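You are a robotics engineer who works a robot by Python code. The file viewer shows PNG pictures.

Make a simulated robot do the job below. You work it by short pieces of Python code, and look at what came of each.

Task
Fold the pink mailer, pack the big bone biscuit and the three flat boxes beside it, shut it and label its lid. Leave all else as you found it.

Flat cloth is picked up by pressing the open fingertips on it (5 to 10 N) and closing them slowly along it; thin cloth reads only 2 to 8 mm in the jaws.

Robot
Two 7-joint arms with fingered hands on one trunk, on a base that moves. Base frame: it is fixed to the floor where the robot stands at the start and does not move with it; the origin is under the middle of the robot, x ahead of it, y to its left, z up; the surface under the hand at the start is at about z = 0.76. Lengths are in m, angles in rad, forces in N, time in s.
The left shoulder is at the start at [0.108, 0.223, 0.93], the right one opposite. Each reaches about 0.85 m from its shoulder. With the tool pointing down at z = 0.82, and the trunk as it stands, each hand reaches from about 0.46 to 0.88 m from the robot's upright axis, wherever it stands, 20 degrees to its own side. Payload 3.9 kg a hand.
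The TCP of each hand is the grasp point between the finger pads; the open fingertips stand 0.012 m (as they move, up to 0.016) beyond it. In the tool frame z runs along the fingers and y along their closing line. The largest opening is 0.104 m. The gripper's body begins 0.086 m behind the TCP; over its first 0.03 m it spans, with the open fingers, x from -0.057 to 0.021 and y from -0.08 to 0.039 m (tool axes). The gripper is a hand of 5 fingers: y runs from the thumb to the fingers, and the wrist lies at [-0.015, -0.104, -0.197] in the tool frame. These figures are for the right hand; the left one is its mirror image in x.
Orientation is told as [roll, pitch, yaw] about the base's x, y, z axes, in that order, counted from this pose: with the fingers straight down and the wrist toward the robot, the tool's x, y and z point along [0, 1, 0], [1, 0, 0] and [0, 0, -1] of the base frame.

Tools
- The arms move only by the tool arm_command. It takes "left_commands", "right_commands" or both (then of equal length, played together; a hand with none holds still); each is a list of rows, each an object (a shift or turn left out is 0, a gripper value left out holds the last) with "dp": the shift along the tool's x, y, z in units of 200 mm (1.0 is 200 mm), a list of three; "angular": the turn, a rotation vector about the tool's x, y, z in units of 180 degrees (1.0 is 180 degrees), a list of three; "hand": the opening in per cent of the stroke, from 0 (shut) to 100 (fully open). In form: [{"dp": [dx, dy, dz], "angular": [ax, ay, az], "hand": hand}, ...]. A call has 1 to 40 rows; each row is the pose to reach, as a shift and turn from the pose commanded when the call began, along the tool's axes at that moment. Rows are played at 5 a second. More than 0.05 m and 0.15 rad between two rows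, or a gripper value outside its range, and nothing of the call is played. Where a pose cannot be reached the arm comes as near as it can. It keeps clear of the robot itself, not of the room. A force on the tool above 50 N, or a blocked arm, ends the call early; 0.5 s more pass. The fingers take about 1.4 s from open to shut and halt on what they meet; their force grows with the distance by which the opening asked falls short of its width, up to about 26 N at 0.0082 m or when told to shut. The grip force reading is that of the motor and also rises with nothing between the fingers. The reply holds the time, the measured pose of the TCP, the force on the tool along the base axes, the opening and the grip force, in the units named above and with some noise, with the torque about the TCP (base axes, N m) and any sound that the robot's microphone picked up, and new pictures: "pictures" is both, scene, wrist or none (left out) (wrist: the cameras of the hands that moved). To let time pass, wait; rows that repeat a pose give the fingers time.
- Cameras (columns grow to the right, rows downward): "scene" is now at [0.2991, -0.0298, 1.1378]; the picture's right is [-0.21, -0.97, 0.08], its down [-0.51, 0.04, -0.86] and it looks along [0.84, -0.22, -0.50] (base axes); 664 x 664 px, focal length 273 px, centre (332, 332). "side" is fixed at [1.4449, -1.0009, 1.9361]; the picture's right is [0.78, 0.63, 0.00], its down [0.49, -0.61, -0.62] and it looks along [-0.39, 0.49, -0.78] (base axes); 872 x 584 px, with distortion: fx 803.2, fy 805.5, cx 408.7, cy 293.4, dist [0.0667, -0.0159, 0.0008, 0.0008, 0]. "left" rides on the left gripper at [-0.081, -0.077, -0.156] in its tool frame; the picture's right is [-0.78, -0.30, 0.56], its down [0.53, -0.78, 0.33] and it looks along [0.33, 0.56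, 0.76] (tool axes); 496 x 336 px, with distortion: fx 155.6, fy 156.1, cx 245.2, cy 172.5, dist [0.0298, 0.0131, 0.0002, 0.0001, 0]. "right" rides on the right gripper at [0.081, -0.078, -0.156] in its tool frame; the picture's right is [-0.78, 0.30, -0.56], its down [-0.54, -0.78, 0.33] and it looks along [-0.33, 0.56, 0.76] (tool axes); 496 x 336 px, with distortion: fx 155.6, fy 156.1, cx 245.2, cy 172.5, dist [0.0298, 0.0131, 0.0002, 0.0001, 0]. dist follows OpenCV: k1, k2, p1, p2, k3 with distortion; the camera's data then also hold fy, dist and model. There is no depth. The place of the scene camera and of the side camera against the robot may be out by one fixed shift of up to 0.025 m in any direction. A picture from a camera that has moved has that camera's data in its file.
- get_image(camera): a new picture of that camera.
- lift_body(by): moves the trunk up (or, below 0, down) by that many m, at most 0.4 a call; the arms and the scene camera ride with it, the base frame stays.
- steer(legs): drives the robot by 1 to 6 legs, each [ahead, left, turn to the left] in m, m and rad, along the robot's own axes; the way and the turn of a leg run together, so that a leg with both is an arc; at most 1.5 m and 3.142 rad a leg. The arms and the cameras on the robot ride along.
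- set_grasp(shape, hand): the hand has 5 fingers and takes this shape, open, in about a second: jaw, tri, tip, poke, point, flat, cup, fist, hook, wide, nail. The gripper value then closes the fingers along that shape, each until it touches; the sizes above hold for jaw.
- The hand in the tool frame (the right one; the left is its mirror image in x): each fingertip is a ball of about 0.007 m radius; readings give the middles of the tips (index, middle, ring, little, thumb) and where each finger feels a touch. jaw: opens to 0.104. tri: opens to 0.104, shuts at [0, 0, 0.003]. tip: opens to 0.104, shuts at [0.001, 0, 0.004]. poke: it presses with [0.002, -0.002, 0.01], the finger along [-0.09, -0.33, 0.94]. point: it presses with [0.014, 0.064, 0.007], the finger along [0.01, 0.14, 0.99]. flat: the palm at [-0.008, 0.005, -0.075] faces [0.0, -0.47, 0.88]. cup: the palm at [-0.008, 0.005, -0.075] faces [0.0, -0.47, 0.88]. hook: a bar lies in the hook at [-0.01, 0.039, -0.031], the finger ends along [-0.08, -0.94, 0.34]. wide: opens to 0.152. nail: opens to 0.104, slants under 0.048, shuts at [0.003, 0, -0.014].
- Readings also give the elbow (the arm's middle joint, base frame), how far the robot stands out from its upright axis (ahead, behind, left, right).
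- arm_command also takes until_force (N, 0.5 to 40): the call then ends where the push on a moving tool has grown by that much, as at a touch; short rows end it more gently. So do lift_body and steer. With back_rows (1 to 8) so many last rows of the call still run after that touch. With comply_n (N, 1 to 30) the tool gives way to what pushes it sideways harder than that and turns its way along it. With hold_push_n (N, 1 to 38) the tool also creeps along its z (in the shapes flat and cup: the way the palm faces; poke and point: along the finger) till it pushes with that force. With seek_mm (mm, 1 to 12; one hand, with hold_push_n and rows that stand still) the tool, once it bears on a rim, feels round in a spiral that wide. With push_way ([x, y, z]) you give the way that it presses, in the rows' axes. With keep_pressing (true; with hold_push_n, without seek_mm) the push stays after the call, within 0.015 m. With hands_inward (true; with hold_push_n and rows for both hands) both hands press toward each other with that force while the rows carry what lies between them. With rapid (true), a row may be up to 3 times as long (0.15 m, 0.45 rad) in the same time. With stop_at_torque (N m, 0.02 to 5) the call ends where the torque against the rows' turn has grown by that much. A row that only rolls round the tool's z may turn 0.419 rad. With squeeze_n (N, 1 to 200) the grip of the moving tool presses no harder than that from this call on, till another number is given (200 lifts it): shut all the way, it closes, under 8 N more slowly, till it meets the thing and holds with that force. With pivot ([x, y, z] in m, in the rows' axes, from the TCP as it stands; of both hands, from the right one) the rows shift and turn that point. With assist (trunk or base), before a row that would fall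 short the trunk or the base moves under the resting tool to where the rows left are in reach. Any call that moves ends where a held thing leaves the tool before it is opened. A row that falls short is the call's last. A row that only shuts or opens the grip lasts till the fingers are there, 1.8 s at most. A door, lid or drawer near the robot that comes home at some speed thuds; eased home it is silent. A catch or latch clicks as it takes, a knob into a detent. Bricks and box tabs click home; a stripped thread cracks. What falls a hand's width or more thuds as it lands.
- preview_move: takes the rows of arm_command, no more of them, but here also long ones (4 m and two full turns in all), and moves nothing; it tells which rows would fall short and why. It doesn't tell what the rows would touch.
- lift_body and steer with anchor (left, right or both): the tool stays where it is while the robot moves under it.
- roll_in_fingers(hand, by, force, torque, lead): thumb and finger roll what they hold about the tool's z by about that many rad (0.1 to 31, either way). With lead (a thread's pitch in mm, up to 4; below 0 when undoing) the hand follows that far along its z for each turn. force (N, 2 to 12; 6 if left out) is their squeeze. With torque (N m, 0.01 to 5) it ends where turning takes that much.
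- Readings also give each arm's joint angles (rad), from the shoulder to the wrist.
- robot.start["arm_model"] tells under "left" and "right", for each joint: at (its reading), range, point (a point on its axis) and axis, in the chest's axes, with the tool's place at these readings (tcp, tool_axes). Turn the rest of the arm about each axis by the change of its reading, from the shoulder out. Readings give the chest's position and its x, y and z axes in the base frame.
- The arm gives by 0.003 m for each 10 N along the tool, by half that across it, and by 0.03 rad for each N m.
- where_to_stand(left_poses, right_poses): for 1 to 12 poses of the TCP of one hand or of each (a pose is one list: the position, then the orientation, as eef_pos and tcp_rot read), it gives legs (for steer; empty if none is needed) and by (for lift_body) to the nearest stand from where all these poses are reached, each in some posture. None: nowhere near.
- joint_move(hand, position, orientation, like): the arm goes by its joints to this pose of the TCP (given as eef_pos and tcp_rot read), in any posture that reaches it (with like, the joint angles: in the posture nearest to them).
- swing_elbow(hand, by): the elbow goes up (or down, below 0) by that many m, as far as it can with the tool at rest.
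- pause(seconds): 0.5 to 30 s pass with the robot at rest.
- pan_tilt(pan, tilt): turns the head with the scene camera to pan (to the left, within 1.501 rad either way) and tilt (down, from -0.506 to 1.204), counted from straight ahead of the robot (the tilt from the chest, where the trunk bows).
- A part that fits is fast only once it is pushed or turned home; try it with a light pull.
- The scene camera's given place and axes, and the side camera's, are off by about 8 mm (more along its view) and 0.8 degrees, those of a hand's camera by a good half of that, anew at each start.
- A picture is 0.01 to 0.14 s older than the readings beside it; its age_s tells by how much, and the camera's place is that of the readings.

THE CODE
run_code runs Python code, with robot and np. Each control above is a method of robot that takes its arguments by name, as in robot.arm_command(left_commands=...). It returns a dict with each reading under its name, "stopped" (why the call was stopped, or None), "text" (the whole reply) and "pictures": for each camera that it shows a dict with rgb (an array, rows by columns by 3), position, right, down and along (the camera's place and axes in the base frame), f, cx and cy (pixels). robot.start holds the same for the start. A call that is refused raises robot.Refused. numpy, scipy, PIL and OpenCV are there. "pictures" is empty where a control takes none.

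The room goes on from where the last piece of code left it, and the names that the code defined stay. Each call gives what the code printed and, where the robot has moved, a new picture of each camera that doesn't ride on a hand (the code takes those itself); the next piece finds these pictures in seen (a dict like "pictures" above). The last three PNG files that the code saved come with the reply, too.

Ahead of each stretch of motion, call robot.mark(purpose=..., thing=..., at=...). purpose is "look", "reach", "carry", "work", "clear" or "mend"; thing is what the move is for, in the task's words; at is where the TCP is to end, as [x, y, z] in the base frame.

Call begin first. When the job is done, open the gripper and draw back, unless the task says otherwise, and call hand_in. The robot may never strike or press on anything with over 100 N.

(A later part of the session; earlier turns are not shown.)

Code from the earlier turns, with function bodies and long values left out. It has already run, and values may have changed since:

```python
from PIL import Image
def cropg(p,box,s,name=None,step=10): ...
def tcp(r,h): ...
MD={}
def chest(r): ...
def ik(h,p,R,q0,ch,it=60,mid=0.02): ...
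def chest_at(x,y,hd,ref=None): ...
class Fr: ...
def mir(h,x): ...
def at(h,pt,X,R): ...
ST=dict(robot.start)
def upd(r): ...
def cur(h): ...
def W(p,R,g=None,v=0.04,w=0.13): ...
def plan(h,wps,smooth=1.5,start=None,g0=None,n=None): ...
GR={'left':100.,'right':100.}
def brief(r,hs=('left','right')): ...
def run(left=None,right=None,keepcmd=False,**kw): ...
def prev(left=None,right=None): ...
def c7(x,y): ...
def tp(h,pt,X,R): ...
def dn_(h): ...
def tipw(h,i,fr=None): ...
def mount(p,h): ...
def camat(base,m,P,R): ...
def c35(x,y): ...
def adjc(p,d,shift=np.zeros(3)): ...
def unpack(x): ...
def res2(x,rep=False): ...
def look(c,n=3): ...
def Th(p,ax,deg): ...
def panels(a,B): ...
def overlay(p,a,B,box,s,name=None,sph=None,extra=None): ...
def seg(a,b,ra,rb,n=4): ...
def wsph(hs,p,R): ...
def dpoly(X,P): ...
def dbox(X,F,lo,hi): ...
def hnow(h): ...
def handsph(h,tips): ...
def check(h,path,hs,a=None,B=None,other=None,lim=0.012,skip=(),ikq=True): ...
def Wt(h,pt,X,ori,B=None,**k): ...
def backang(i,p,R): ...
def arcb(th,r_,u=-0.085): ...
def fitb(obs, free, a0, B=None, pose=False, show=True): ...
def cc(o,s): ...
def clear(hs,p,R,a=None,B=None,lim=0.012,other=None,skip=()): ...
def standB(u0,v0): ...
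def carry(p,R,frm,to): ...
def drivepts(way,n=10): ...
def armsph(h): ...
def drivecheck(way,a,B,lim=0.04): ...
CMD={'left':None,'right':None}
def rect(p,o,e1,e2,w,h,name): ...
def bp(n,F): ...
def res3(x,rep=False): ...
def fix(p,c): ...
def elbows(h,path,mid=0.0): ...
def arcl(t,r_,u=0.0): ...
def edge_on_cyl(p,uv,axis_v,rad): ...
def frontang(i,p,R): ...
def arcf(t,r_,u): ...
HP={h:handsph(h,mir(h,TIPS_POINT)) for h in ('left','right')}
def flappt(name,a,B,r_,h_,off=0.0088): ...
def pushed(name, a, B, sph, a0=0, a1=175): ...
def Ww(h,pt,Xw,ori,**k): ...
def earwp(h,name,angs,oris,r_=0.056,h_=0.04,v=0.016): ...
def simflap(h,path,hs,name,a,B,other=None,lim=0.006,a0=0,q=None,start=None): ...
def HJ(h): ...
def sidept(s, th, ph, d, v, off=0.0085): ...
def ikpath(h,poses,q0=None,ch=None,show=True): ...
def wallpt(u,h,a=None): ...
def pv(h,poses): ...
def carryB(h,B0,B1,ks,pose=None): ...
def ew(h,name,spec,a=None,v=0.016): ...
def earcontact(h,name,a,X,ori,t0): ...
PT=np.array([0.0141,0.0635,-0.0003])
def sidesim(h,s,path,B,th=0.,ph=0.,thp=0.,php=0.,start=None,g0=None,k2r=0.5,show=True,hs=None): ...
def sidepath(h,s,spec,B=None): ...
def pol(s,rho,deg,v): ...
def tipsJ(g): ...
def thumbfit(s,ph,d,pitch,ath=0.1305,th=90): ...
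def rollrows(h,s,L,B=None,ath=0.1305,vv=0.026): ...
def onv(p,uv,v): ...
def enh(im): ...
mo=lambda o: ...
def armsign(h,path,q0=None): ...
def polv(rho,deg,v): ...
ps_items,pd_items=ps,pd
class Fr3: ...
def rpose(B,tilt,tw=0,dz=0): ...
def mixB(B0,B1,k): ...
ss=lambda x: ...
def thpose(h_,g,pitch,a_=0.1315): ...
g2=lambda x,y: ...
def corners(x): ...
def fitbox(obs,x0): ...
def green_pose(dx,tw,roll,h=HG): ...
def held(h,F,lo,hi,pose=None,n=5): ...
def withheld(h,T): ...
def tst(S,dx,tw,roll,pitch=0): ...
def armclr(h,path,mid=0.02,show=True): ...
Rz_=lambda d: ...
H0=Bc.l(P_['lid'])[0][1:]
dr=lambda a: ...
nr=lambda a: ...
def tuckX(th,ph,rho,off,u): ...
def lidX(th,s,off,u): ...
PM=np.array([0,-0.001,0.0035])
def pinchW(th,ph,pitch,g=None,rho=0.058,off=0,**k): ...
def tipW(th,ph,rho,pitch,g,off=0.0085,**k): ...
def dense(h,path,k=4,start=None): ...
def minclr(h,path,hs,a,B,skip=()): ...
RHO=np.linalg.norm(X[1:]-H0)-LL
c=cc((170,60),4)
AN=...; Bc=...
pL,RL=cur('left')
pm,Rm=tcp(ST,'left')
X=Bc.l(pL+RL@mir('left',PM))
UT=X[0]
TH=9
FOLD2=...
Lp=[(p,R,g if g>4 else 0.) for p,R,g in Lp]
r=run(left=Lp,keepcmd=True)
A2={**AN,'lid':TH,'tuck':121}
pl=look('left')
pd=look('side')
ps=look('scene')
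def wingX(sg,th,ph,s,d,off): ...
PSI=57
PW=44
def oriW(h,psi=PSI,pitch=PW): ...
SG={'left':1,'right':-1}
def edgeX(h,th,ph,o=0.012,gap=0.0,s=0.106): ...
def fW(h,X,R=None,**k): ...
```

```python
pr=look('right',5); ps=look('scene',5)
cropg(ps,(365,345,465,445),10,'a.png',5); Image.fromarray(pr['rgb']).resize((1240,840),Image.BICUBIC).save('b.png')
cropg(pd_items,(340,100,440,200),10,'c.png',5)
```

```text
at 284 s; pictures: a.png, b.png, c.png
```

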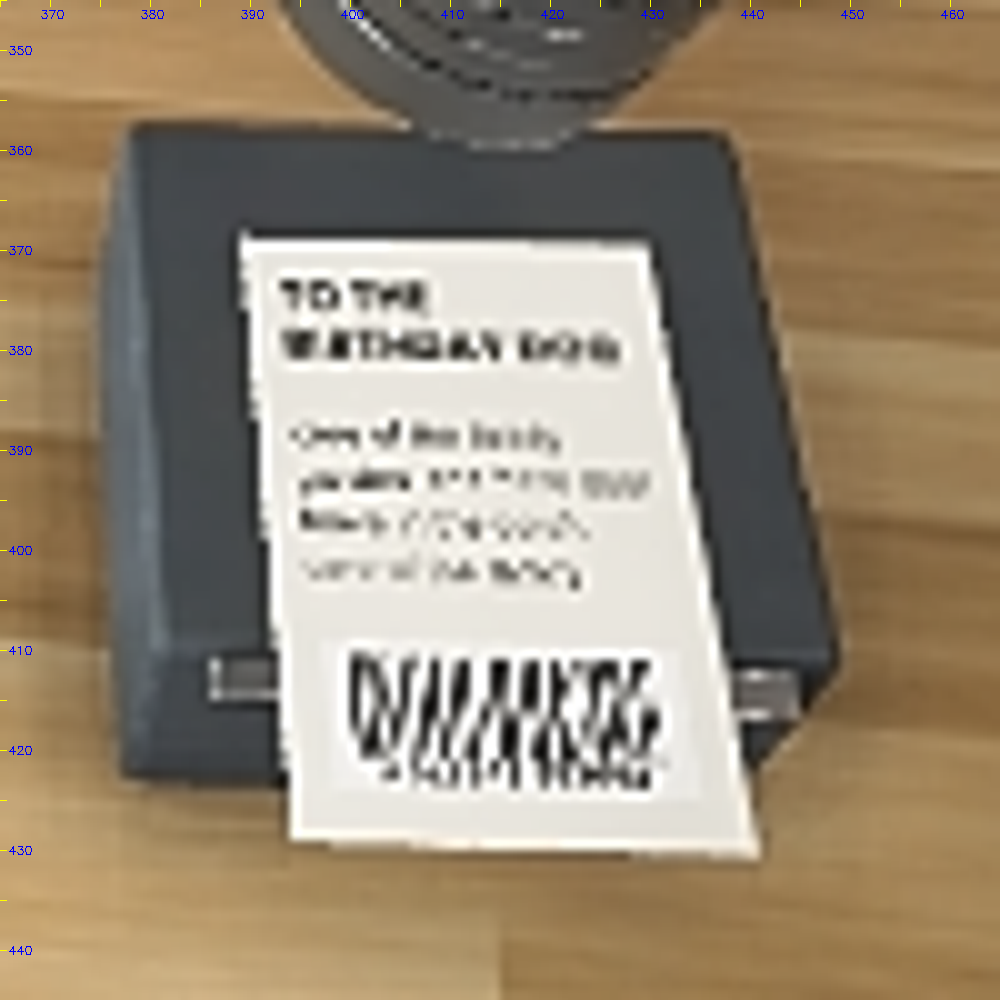

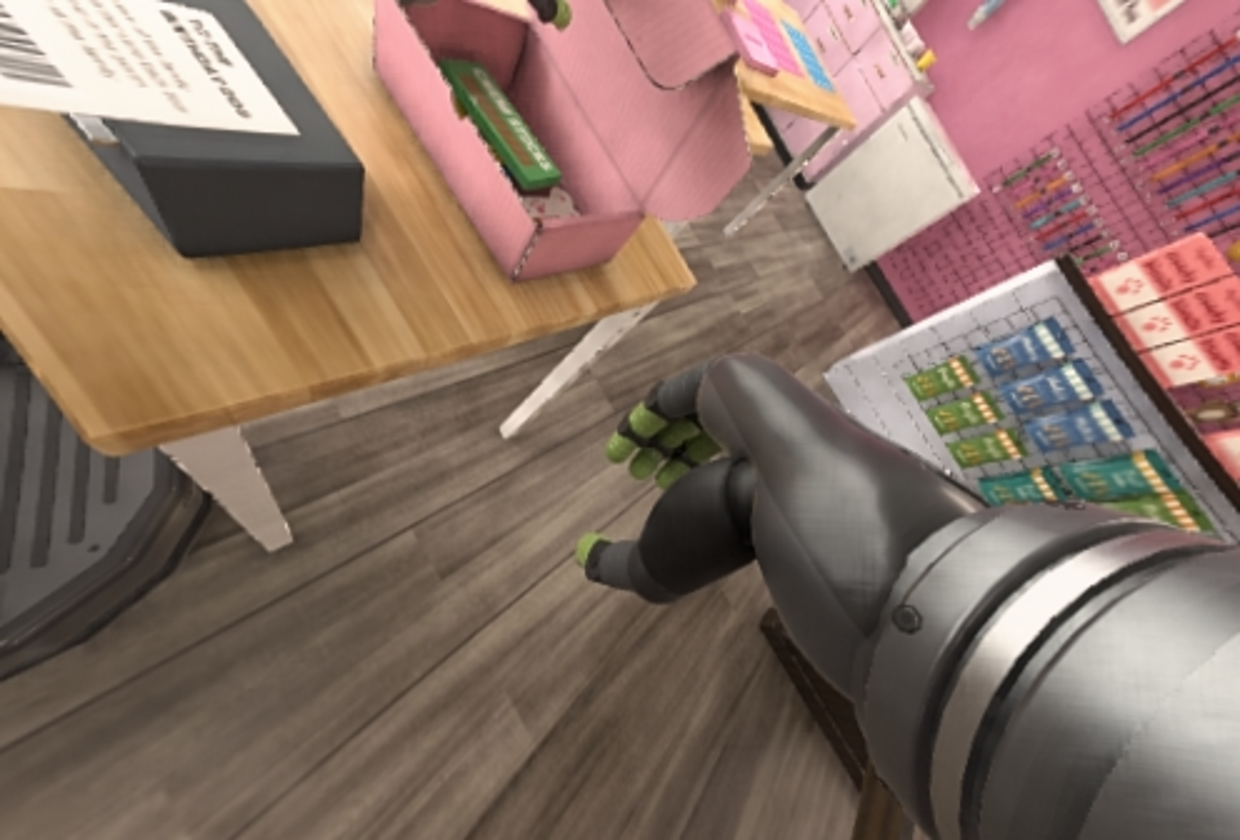

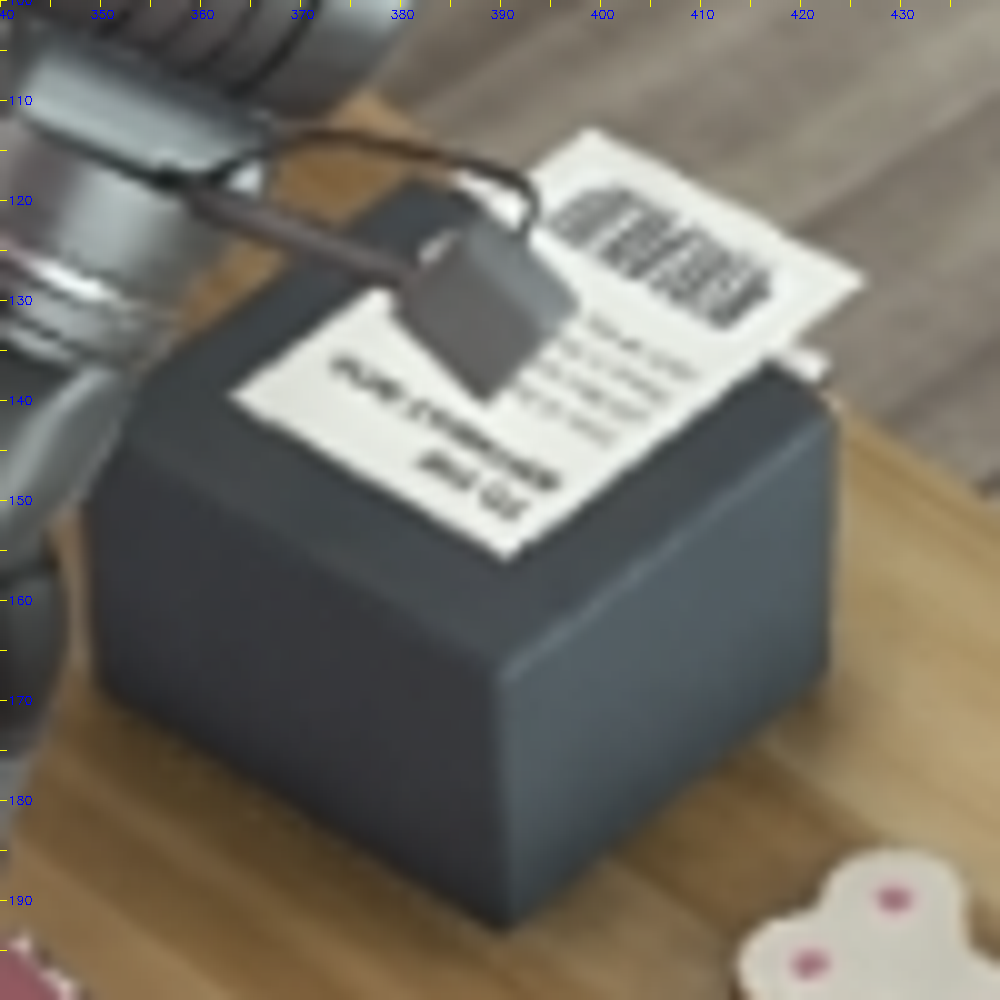

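```python
def stest(S,h,poses,q0,lab=''):
    ch=chest_at(*S,ref=ST); q=np.array(q0,float); o=[]
    for p,R in poses:
        q,e,an,P=ik(h,p,R,q,ch,80); rg=MD[h]['rng']; mg=np.minimum(q-rg[:,0],rg[:,1]-q)
        o.append('e%.3f/%.2f m%.2f(j%d)'%(e,an,mg.min(),mg.argmin()))
    print(lab,np.round(S,2),h,o,np.round(q,2),'elb',np.round(P[3],2),'wr',np.round(P[5],2)); return q
PR=lambda w:(w['p'],w['R'])
LAB=Fr(np.array([0.6183,0.0173,0.836]),-0.038)
for S in ([0.746,0.341,-1.80],[0.746,0.341,-1.72],[0.746,0.341,-1.62]):
    for h in ('left','right'):
        P_=[fW(h,edgeX(h,-2,0,-0.04,0.014)),fW(h,edgeX(h,-2,0)),fW(h,edgeX(h,10,45)),fW(h,wingX(SG[h],12,99,0.106,0.047,0.0088)),fW(h,wingX(SG[h],58,99,0.106,0.047,0.0088))]
        if h=='left': P_+=[fW(h,lidX(52,0.11,0.0088,0.045),Bc.ori(-160,20)),fW(h,lidX(90,0.125,0.0088,0.03),Bc.ori(-160,20))]
        else: P_+=[fW(h,tuckX(56,108,0.045,0.0088,-0.03),Bc.ori(-60,32))]
        stest(S,h,[PR(w) for w in P_],ST[h+'_joint angles'])
    for yaw,pitch in ((0,90),(0,70),(-30,90),(-30,70),(-45,70),(-60,70)):
        R=LAB.ori(yaw,pitch); p=LAB.w([-0.028,0.048,0])
        stest(S,'right',[(p+[-0.05,0,0.06],LAB.ori(yaw,50)),(p,R)],[0.6,0.9,-0.8,1.9,1.2,-1.0,0.0],'   label %d %d'%(yaw,pitch))
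```

```text
[ 0.75  0.34 -1.8 ] left ['e0.000/0.00 m0.67(j6)', 'e0.000/0.00 m0.78(j6)', 'e0.000/0.00 m0.70(j3)', 'e0.000/0.00 m0.64(j3)', 'e0.000/0.00 m0.66(j3)', 'e0.000/0.00 m0.46(j2)', 'e0.000/0.00 m0.49(j2)'] [ 1.63  0.66 -2.08  1.49 -0.32  0.21  1.8 ] elb [ 1.08 -0.04  1.12] wr [ 0.86 -0.19  0.98]
 [ 0.75  0.34 -1.8 ] right ['e0.000/0.00 m0.91(j4)', 'e0.000/0.00 m0.85(j3)', 'e0.000/0.00 m1.02(j1)', 'e0.000/0.00 m1.03(j3)', 'e0.000/0.00 m1.01(j3)', 'e0.000/0.00 m0.60(j3)'] [ 0.44  0.58 -0.54  1.91  0.73 -0.69 -0.01] elb [0.33 0.29 0.88] wr [0.45 0.02 0.96]
   label 0 90 [ 0.75  0.34 -1.8 ] right ['e0.000/0.00 m0.47(j4)', 'e0.000/0.00 m0.22(j4)'] [ 0.18  0.4  -0.4   1.31  2.64 -1.7  -1.84] elb [0.4  0.34 0.84] wr [0.39 0.06 0.73]
   label 0 70 [ 0.75  0.34 -1.8 ] right ['e0.000/0.00 m0.47(j4)', 'e0.000/0.00 m0.40(j4)'] [ 0.18  0.57 -0.41  1.56  2.46 -1.47 -1.74] elb [0.35 0.36 0.86] wr [0.37 0.06 0.81]
   label -30 90 [ 0.75  0.34 -1.8 ] right ['e0.000/0.00 m0.33(j3)', 'e0.000/0.00 m0.30(j4)'] [-0.19  0.28 -0.11  1.6   2.57 -1.39 -2.05] elb [0.45 0.44 0.83] wr [0.42 0.16 0.73]
   label -30 70 [ 0.75  0.34 -1.8 ] right ['e0.000/0.00 m0.33(j3)', 'e0.000/0.00 m0.47(j4)'] [-0.25  0.49 -0.14  1.88  2.4  -1.04 -1.88] elb [0.39 0.47 0.86] wr [0.4  0.17 0.81]
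   label -45 70 [ 0.75  0.34 -1.8 ] right ['e0.000/0.00 m0.17(j3)', 'e0.000/0.00 m0.52(j3)'] [ 0.19  1.07 -1.15  2.    0.67  0.8  -0.1 ] elb [0.25 0.4  0.97] wr [0.43 0.22 0.81]
   label -60 70 [ 0.75  0.34 -1.8 ] right ['e0.000/0.00 m0.04(j3)', 'e0.000/0.00 m0.43(j3)'] [-0.46  0.64 -0.41  2.08  0.12  0.55  0.17] elb [0.37 0.52 0.9 ] wr [0.48 0.25 0.81]
 [ 0.75  0.34 -1.72] left ['e0.000/0.00 m0.73(j6)', 'e0.000/0.00 m0.82(j6)', 'e0.000/0.00 m0.77(j3)', 'e0.000/0.00 m0.71(j3)', 'e0.000/0.00 m0.72(j3)', 'e0.000/0.00 m0.52(j2)', 'e0.000/0.00 m0.53(j2)'] [ 1.6   0.54 -2.04  1.41 -0.36  0.27  1.83] elb [ 1.08 -0.03  1.12] wr [ 0.86 -0.19  0.98]
 [ 0.75  0.34 -1.72] right ['e0.000/0.00 m0.87(j4)', 'e0.000/0.00 m0.95(j4)', 'e0.000/0.00 m1.01(j4)', 'e0.000/0.00 m0.95(j3)', 'e0.000/0.00 m0.94(j3)', 'e0.000/0.00 m0.54(j3)'] [ 0.34  0.62 -0.42  1.98  0.7  -0.7   0.01] elb [0.33 0.29 0.88] wr [0.45 0.02 0.96]
   label 0 90 [ 0.75  0.34 -1.72] right ['e0.000/0.00 m0.41(j4)', 'e0.000/0.00 m0.19(j4)'] [ 0.09  0.45 -0.33  1.36  2.67 -1.68 -1.88] elb [0.39 0.34 0.84] wr [0.39 0.06 0.73]
   label 0 70 [ 0.75  0.34 -1.72] right ['e0.000/0.00 m0.41(j4)', 'e0.000/0.00 m0.37(j4)'] [ 0.08  0.63 -0.34  1.61  2.49 -1.44 -1.78] elb [0.34 0.35 0.87] wr [0.37 0.06 0.81]
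   label -30 90 [ 0.75  0.34 -1.72] right ['e0.000/0.00 m0.29(j3)', 'e0.000/0.00 m0.28(j4)'] [-0.26  0.27 -0.03  1.64  2.58 -1.39 -2.07] elb [0.45 0.44 0.83] wr [0.42 0.16 0.73]
   label -30 70 [ 0.75  0.34 -1.72] right ['e0.000/0.00 m0.29(j3)', 'e0.000/0.00 m0.45(j4)'] [-0.35  0.48 -0.05  1.91  2.42 -1.04 -1.91] elb [0.39 0.47 0.86] wr [0.4  0.17 0.81]
   label -45 70 [ 0.75  0.34 -1.72] right ['e0.000/0.00 m0.14(j3)', 'e0.000/0.00 m0.49(j3)'] [-0.15  1.03 -0.79  2.03  0.53  0.77 -0.02] elb [0.26 0.41 0.96] wr [0.43 0.22 0.81]
   label -60 70 [ 0.75  0.34 -1.72] right ['e0.001/0.00 m0.02(j3)', 'e0.000/0.00 m0.41(j3)'] [-0.58  0.56 -0.27  2.1   0.01  0.57  0.24] elb [0.38 0.53 0.9 ] wr [0.48 0.25 0.81]
 [ 0.75  0.34 -1.62] left ['e0.000/0.00 m0.79(j6)', 'e0.000/0.00 m0.84(j6)', 'e0.000/0.00 m0.85(j2)', 'e0.000/0.00 m0.80(j3)', 'e0.000/0.00 m0.80(j3)', 'e0.000/0.00 m0.60(j2)', 'e0.000/0.00 m0.59(j2)'] [ 1.56  0.41 -1.98  1.29 -0.43  0.35  1.87] elb [ 1.07 -0.01  1.1 ] wr [ 0.86 -0.19  0.98]
 [ 0.75  0.34 -1.62] right ['e0.000/0.00 m0.78(j4)', 'e0.000/0.00 m0.89(j4)', 'e0.000/0.00 m0.92(j4)', 'e0.000/0.00 m0.86(j3)', 'e0.000/0.00 m0.86(j3)', 'e0.000/0.00 m0.03(j4)'] [ 1.28  1.14 -1.75  2.05  2.84  0.47 -1.47] elb [0.23 0.2  1.08] wr [0.45 0.02 0.96]
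   label 0 90 [ 0.75  0.34 -1.62] right ['e0.000/0.00 m0.32(j4)', 'e0.000/0.00 m0.16(j4)'] [-0.02  0.5  -0.25  1.43  2.71 -1.66 -1.92] elb [0.37 0.34 0.85] wr [0.39 0.06 0.73]
   label 0 70 [ 0.75  0.34 -1.62] right ['e0.000/0.00 m0.32(j4)', 'e0.000/0.00 m0.32(j4)'] [-0.06  0.68 -0.23  1.67  2.54 -1.4  -1.83] elb [0.32 0.35 0.88] wr [0.37 0.06 0.81]
   label -30 90 [ 0.75  0.34 -1.62] right ['e0.000/0.00 m0.25(j3)', 'e0.000/0.00 m0.27(j4)'] [-0.35  0.24  0.08  1.68  2.59 -1.41 -2.09] elb [0.45 0.44 0.84] wr [0.42 0.16 0.73]
   label -30 70 [ 0.75  0.34 -1.62] right ['e0.000/0.00 m0.25(j3)', 'e0.000/0.00 m0.45(j4)'] [-0.47  0.41  0.09  1.95  2.41 -1.08 -1.93] elb [0.4  0.47 0.87] wr [0.4  0.17 0.81]
   label -45 70 [ 0.75  0.34 -1.62] right ['e0.000/0.00 m0.03(j0)', 'e0.000/0.00 m0.46(j3)'] [-0.45  0.97 -0.5   2.05  0.43  0.78  0.02] elb [0.26 0.42 0.96] wr [0.43 0.22 0.81]
   label -60 70 [ 0.75  0.34 -1.62] right ['e0.006/0.02 m0.02(j3)', 'e0.000/0.00 m0.39(j3)'] [-0.72  0.41 -0.11  2.12 -0.16  0.63  0.37] elb [0.41 0.53 0.91] wr [0.48 0.25 0.81]
at 284 s; pictures: none, as the robot has not moved
```

```python
pL,RL=cur('left')
WP=[tipW(5,103,0.054,57,30,off=0.0085,v=0.02),tipW(2,88,0.056,57,30,off=0.009,v=0.02),tipW(-1,76,0.066,55,30,off=0.011,v=0.022),tipW(-1,76,0.11,52,30,off=0.008,v=0.035),W([0.72,-0.195,0.96],Bc.ori(-125,44),30,v=0.045,w=0.14)]
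Lp=plan('left',WP,smooth=1.0)
A2={**AN,'lid':-1,'tuck':72}
check('left',Lp[3:],HJ('left'),A2,Bc,lim=0.012); r=prev(left=Lp)
pe,Re,_=Lp[-1]; S0=np.array(ST['robot x, y, heading']); mm=[]
for k in np.linspace(0,1,8):
    S1=S0+[0,0,0.245*k]; mm.append(clear(HJ('left')(30),*carry(pe,Re,S0,S1),A2,Bc,0.04))
print(mm, carry(pe,Re,S0,S1)[0])
```

```text
left 0 {'tuck': ('mid3', 1)}
    left 7 rows, end q [ 1.2   1.28 -1.52  2.33 -0.3  -0.85  1.67] elbow [ 1.16 -0.02  1.09]
10 rows: every row is in reach
left fingertips at the last pose, as now bent (base frame): [[0.703, -0.204, 0.968], [0.714, -0.217, 0.97], [0.728, -0.225, 0.973], [0.746, -0.229, 0.983], [0.728, -0.183, 0.938]]
[{}, {}, {}, {}, {}, {}, {}, {}] [ 0.85084744 -0.18519409  0.96      ]
at 284 s; pictures: scene, side
```

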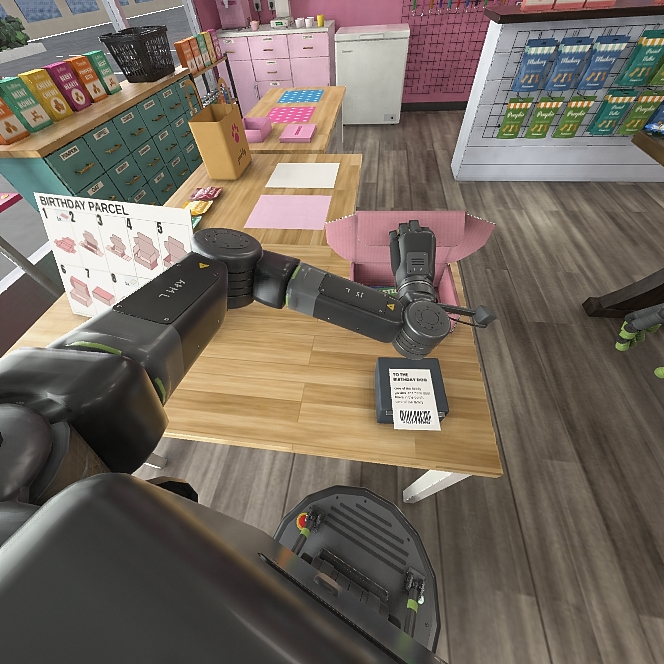

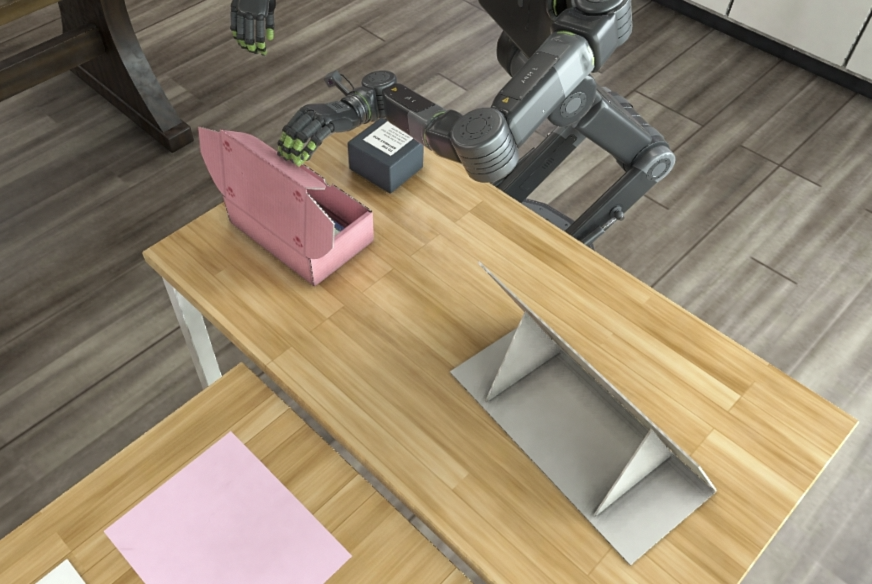

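```python
robot.mark(purpose='clear',thing='tuck flap of the pink mailer',at=Lp[-1][0].tolist())
r=run(left=Lp,keepcmd=True)
pl=look('left'); pd=look('side'); ps=look('scene'); overlay(pl,A2,Bc,(120,40,480,335),3,'a.png'); overlay(pd,A2,Bc,(170,60,430,310),4,'b.png'); overlay(ps,A2,Bc,(310,150,520,350),5,'c.png')
```

```text
t 286.9 stopped: None
  left [ 0.7181 -0.1953  0.9588] [-0.011 -0.766 -2.25 ] F [0.3, -0.6, 0.2] M [0.0, -0.04, 0.0] gap 0.0304 0.1 q [ 1.43  1.27 -1.78  2.33 -0.33 -0.88  1.77]
  | left joints allow a turn about the tool's z of: [5.236, -1.745]
at 287 s; pictures: scene, side, a.png, b.png, c.png
```

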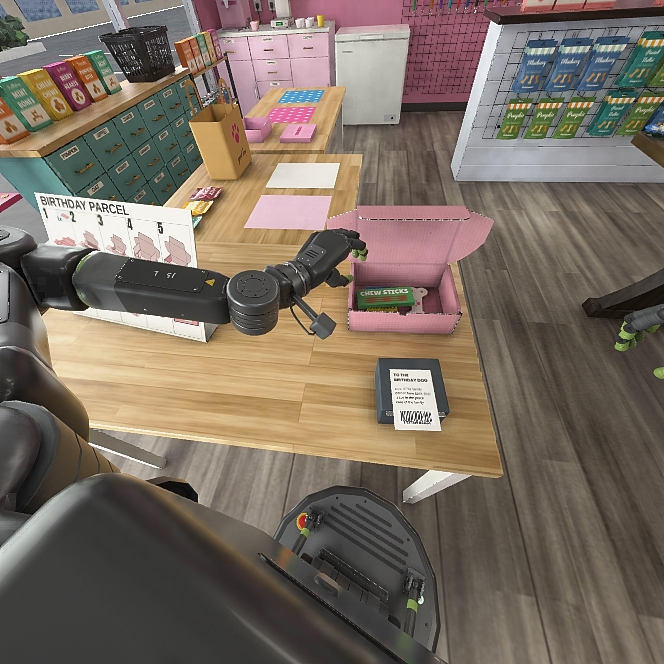

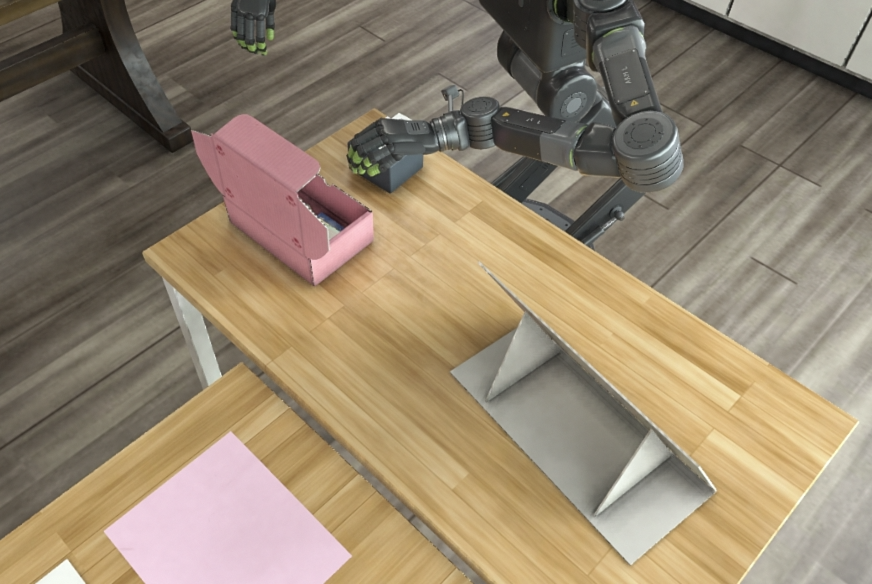

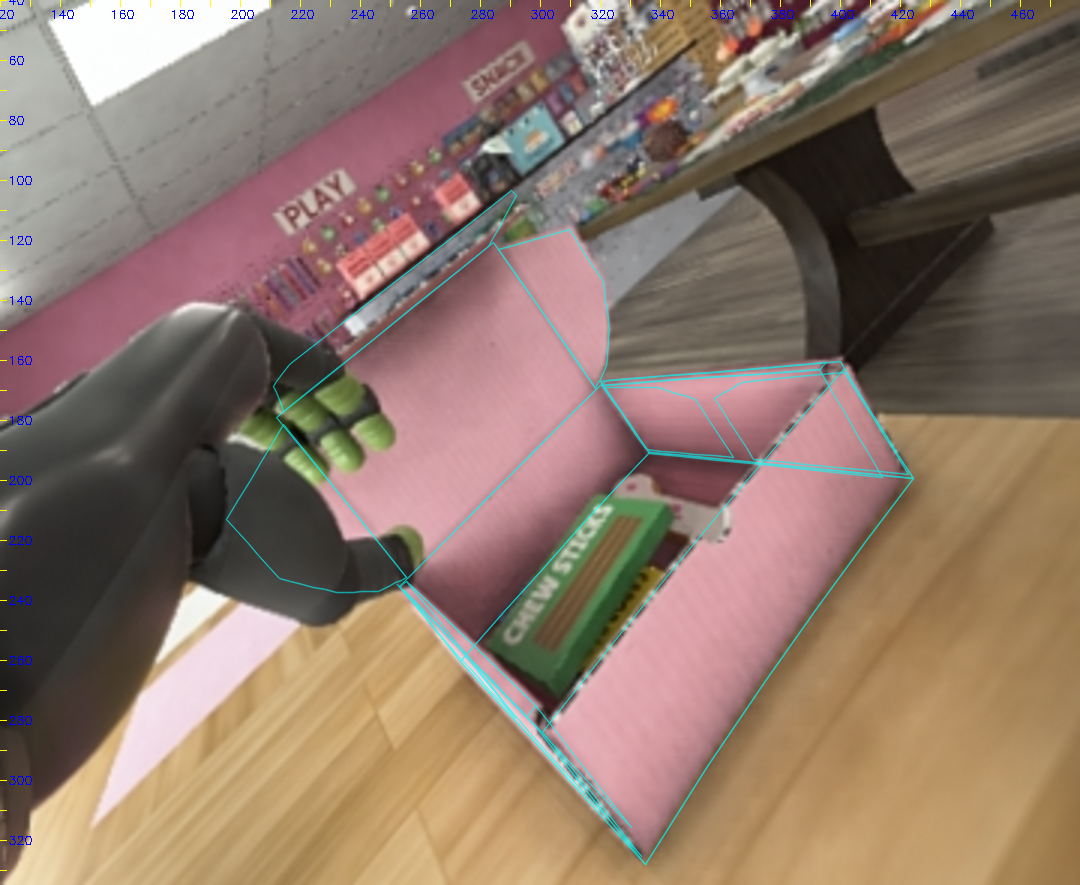

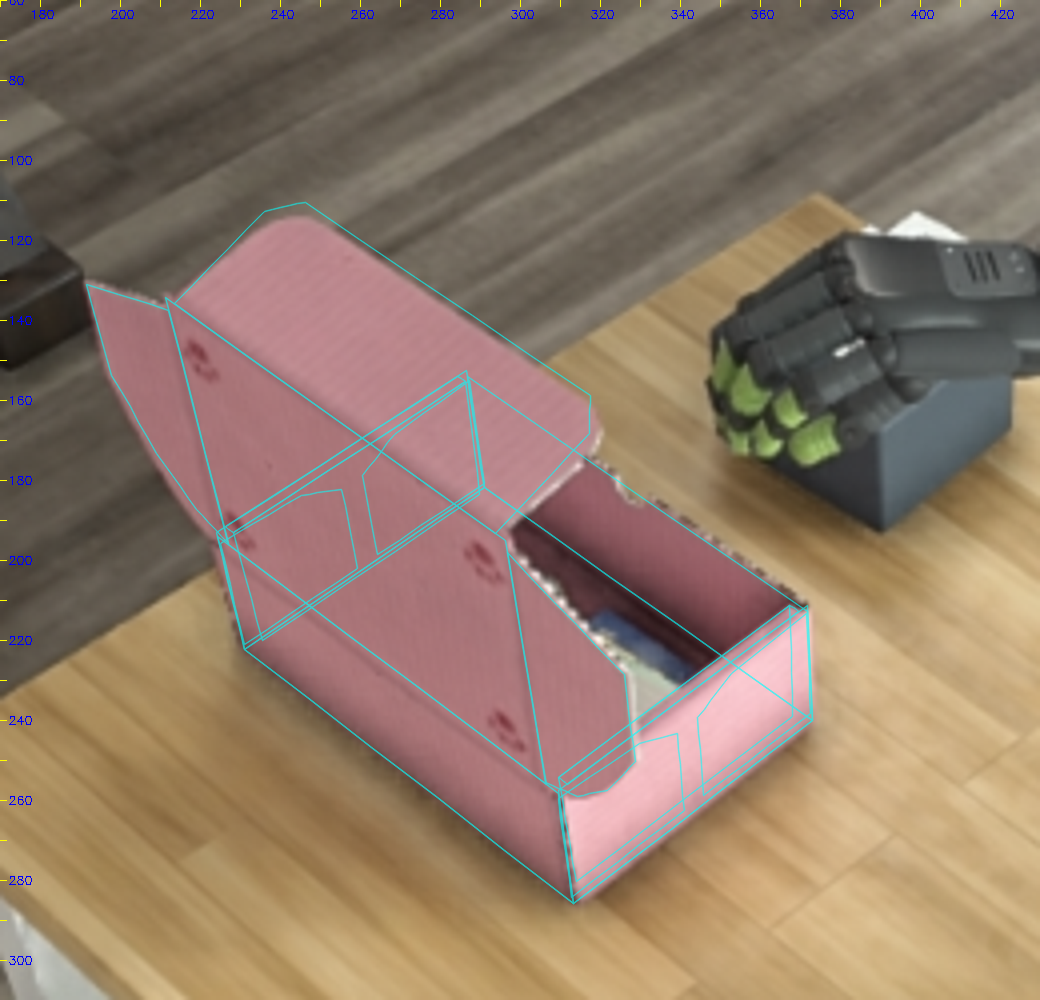

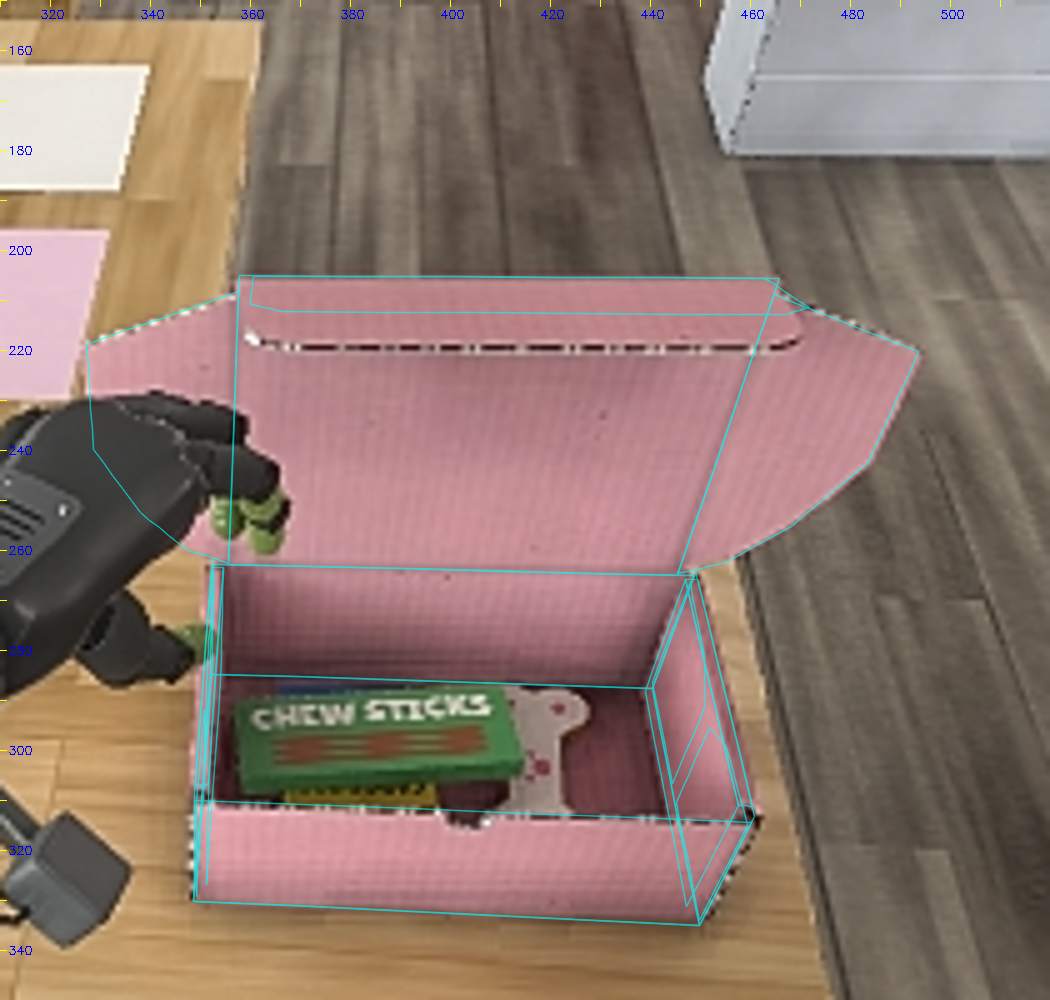

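```python
c=cc((310,150),5); c3=cc((170,60),4)
AN,Bc=fitb([(ps,'tuck',2,c(783,348)),(ps,'tuck',3,c(281,348)),(ps,'wN',4,c(919,351)),(ps,'wF',4,c(86,343)),(ps,'floor',3,c(699,925)),(ps,'floor',2,c(194,902)),(pd,'wN',4,c3(86,284)),(pd,'wF',4,c3(628,675)),(pd,'floor',1,c3(573,903)),(pd,'floor',0,c3(243,647))],['lid','tuck'],{**AN,'lid':-1,'tuck':80},Bc,pose=True)
print(Bc.c,Bc.yaw)
robot.mark(purpose='reach',thing='lid wings of the pink mailer',at=fW('left',edgeX('left',-1,0))['p'].tolist())
r=robot.steer(legs=[[0,0,0.245]]); brief(r); CMD['left']=None; CMD['right']=None; print(r['robot x, y, heading'])
if r['stopped'] is None:
    for h in ('right','left'):
        r=robot.set_grasp(shape='point',hand=h); upd(r)
    brief(r); print(r['left_fingertips'],r['right_fingertips'])
GR['left']=GR['right']=100.
```

```text
{'lid': -0.5, 'tuck': 80.8} pose [-0.4  0.1  0.1] res [-1.2, 0.2, 0.2, -0.6, 0.1, 0.2, 0.1, 0.5, 0.2, -0.2, 0.1, -0.1, 0.1, -0.1, -0.5, -0.8, 0.1, -0.1, 0.1, 0.4]
[ 0.60189164 -0.26196963  0.7629511 ] -0.07548545707457291
t 288.3 stopped: None
  left [ 0.8498 -0.1883  0.9578] [-0.01  -0.766 -2.006] F [0.6, -0.1, 0.1] M [-0.04, 0.0, -0.02] gap 0.0304 0.0 q [ 1.43  1.27 -1.78  2.33 -0.33 -0.88  1.77]
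  right [ 0.3794 -0.11    0.9245] [ 0.002 -0.002 -0.896] F [-0.7, -0.4, 0.3] M [-0.04, 0.0, 0.02] gap 0.0392 0.0 q [ 1.09  0.96 -0.83  1.65  1.5  -1.25 -0.37]
[0.7503, 0.3405, -1.8]
t 291.5 stopped: None
  left [ 0.8497 -0.1883  0.9578] [-0.01  -0.766 -2.006] F [0.4, 0.3, -0.4] M [-0.06, 0.03, -0.02] gap 0.0 0.1 q [ 1.43  1.27 -1.78  2.33 -0.33 -0.88  1.77]
  right [ 0.3795 -0.1098  0.9246] [ 0.002 -0.004 -0.896] F [1.4, 0.1, -0.7] M [0.01, 0.02, 0.02] gap 0.0962 0.0 q [ 1.09  0.96 -0.83  1.65  1.5  -1.25 -0.37]
[[-0.014, 0.0669, -0.0019], [0.0095, -0.0083, -0.0524], [0.0251, -0.0093, -0.0594], [0.0365, -0.0103, -0.061], [-0.0189, 0.033, -0.0276]] [[0.0143, 0.0627, -0.0001], [-0.0093, -0.0073, -0.0578], [-0.0249, -0.009, -0.063], [-0.0367, -0.0091, -0.0667], [0.0173, 0.0309, -0.0272]]
at 291 s; pictures: scene, side
```

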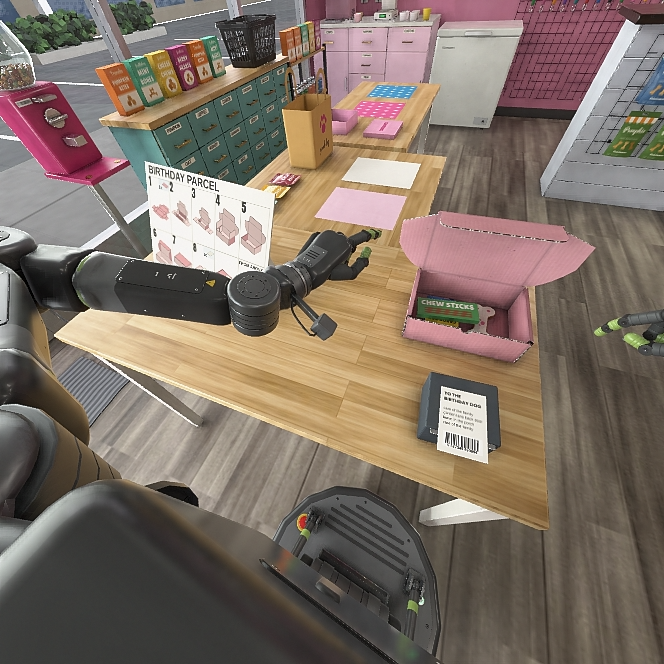

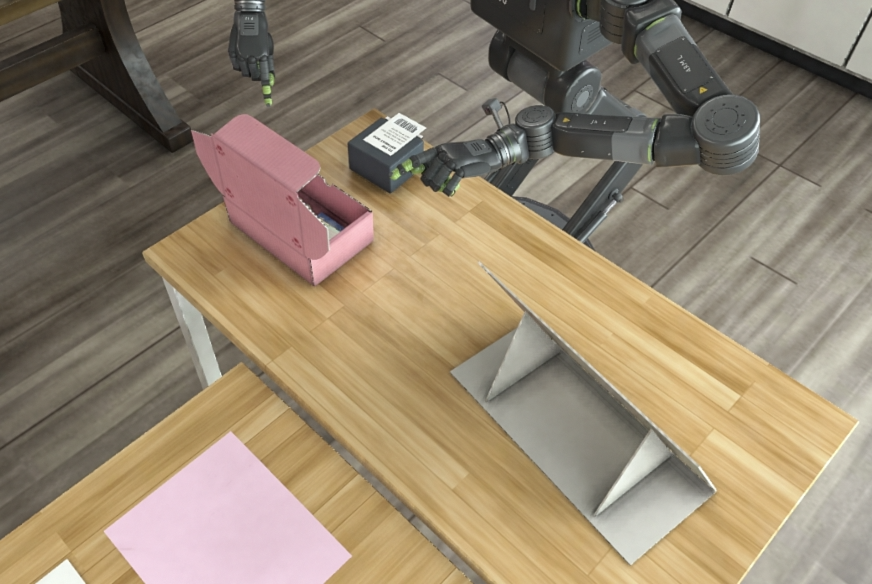

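```python
TH0=AN['lid']; P2={}
for h in ('left','right'):
    P2[h]=[fW(h,edgeX(h,TH0,0,-0.045,0.014),v=0.04,w=0.14),fW(h,edgeX(h,TH0,0,0.012,0.007),v=0.022)]
n=max(len(plan(h,P2[h],smooth=1.5)) for h in P2); Lp=plan('left',P2['left'],n=n); Rp=plan('right',P2['right'],n=n)
m=min(minclr('left',Lp,HP['left'],AN,Bc),minclr('right',Rp,HP['right'],AN,Bc))
check('left',Lp,HP['left'],AN,Bc,lim=0.003); check('right',Rp,HP['right'],AN,Bc,lim=0.003); armsign('left',Lp)
r=prev(left=Lp,right=Rp)
if m>=3 and 'every row is in reach' in r['text']:
    r=run(left=Lp,right=Rp,keepcmd=True)
    for h in ('left','right'): print(h,tipw(h,0),np.round(edgeX(h,TH0,0,0.012,0.007),4),r[h+'_fingertips'][0])
    pl=look('left'); pr=look('right'); ps=look('scene')
    overlay(pl,AN,Bc,(150,80,400,300),4,'a.png'); overlay(pr,AN,Bc,(100,80,350,300),4,'b.png'); overlay(ps,AN,Bc,(360,180,640,400),4,'c.png')
```

```text
left {'wF': ('idx3', 7, 9)}
right {'wN': ('idx3', 7, 9)}
    left 10 rows, end q [ 1.15  0.94 -1.38  1.54 -0.58 -0.19  1.9 ] elbow [1.16 0.02 1.04]
    right 10 rows, end q [ 0.95  0.43 -0.38  0.86  1.82 -0.79 -1.28] elbow [0.34 0.16 0.96]
arm-sign [225, 194, 161, 127, 94, 76, 73, 72, 72, 73]
10 rows: every row is in reach
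left fingertips at the last pose, as now bent (base frame): [[0.779, -0.376, 0.95], [0.851, -0.32, 0.934], [0.868, -0.324, 0.938], [0.878, -0.33, 0.94], [0.8, -0.34, 0.944]]
right fingertips at the last pose, as now bent (base frame): [[0.408, -0.347, 0.946], [0.344, -0.279, 0.939], [0.328, -0.282, 0.941], [0.316, -0.284, 0.943], [0.391, -0.309, 0.943]]
t 294.7 stopped: None
  left [ 0.8182 -0.3472  0.9005] [-0.004 -0.77  -2.225] F [0.5, -0.1, 0.1] M [0.02, -0.02, -0.01] gap 0.0 0.1 q [ 1.28  0.95 -1.57  1.55 -0.83 -0.25  2.23]
  right [ 0.3765 -0.3139  0.902 ] [-0.005 -0.764 -1.067] F [0.5, -0.3, 0.1] M [0.0, -0.01, 0.01] gap 0.0962 0.2 q [ 0.95  0.46 -0.45  0.89  1.88 -0.74 -1.27]
  | left joints allow a turn about the tool's z of: [0.175, -4.189]
  | right joints allow a turn about the tool's z of: [0.349, -0.524]
left [ 0.1862 -0.099   0.1817] [ 0.1867 -0.1001  0.1833] [-0.0135, 0.0631, -0.0003]
right [-0.1841 -0.0988  0.1824] [-0.1867 -0.1001  0.1833] [0.0143, 0.0627, -0.0001]
at 295 s; pictures: scene, side, a.png, b.png, c.png
```

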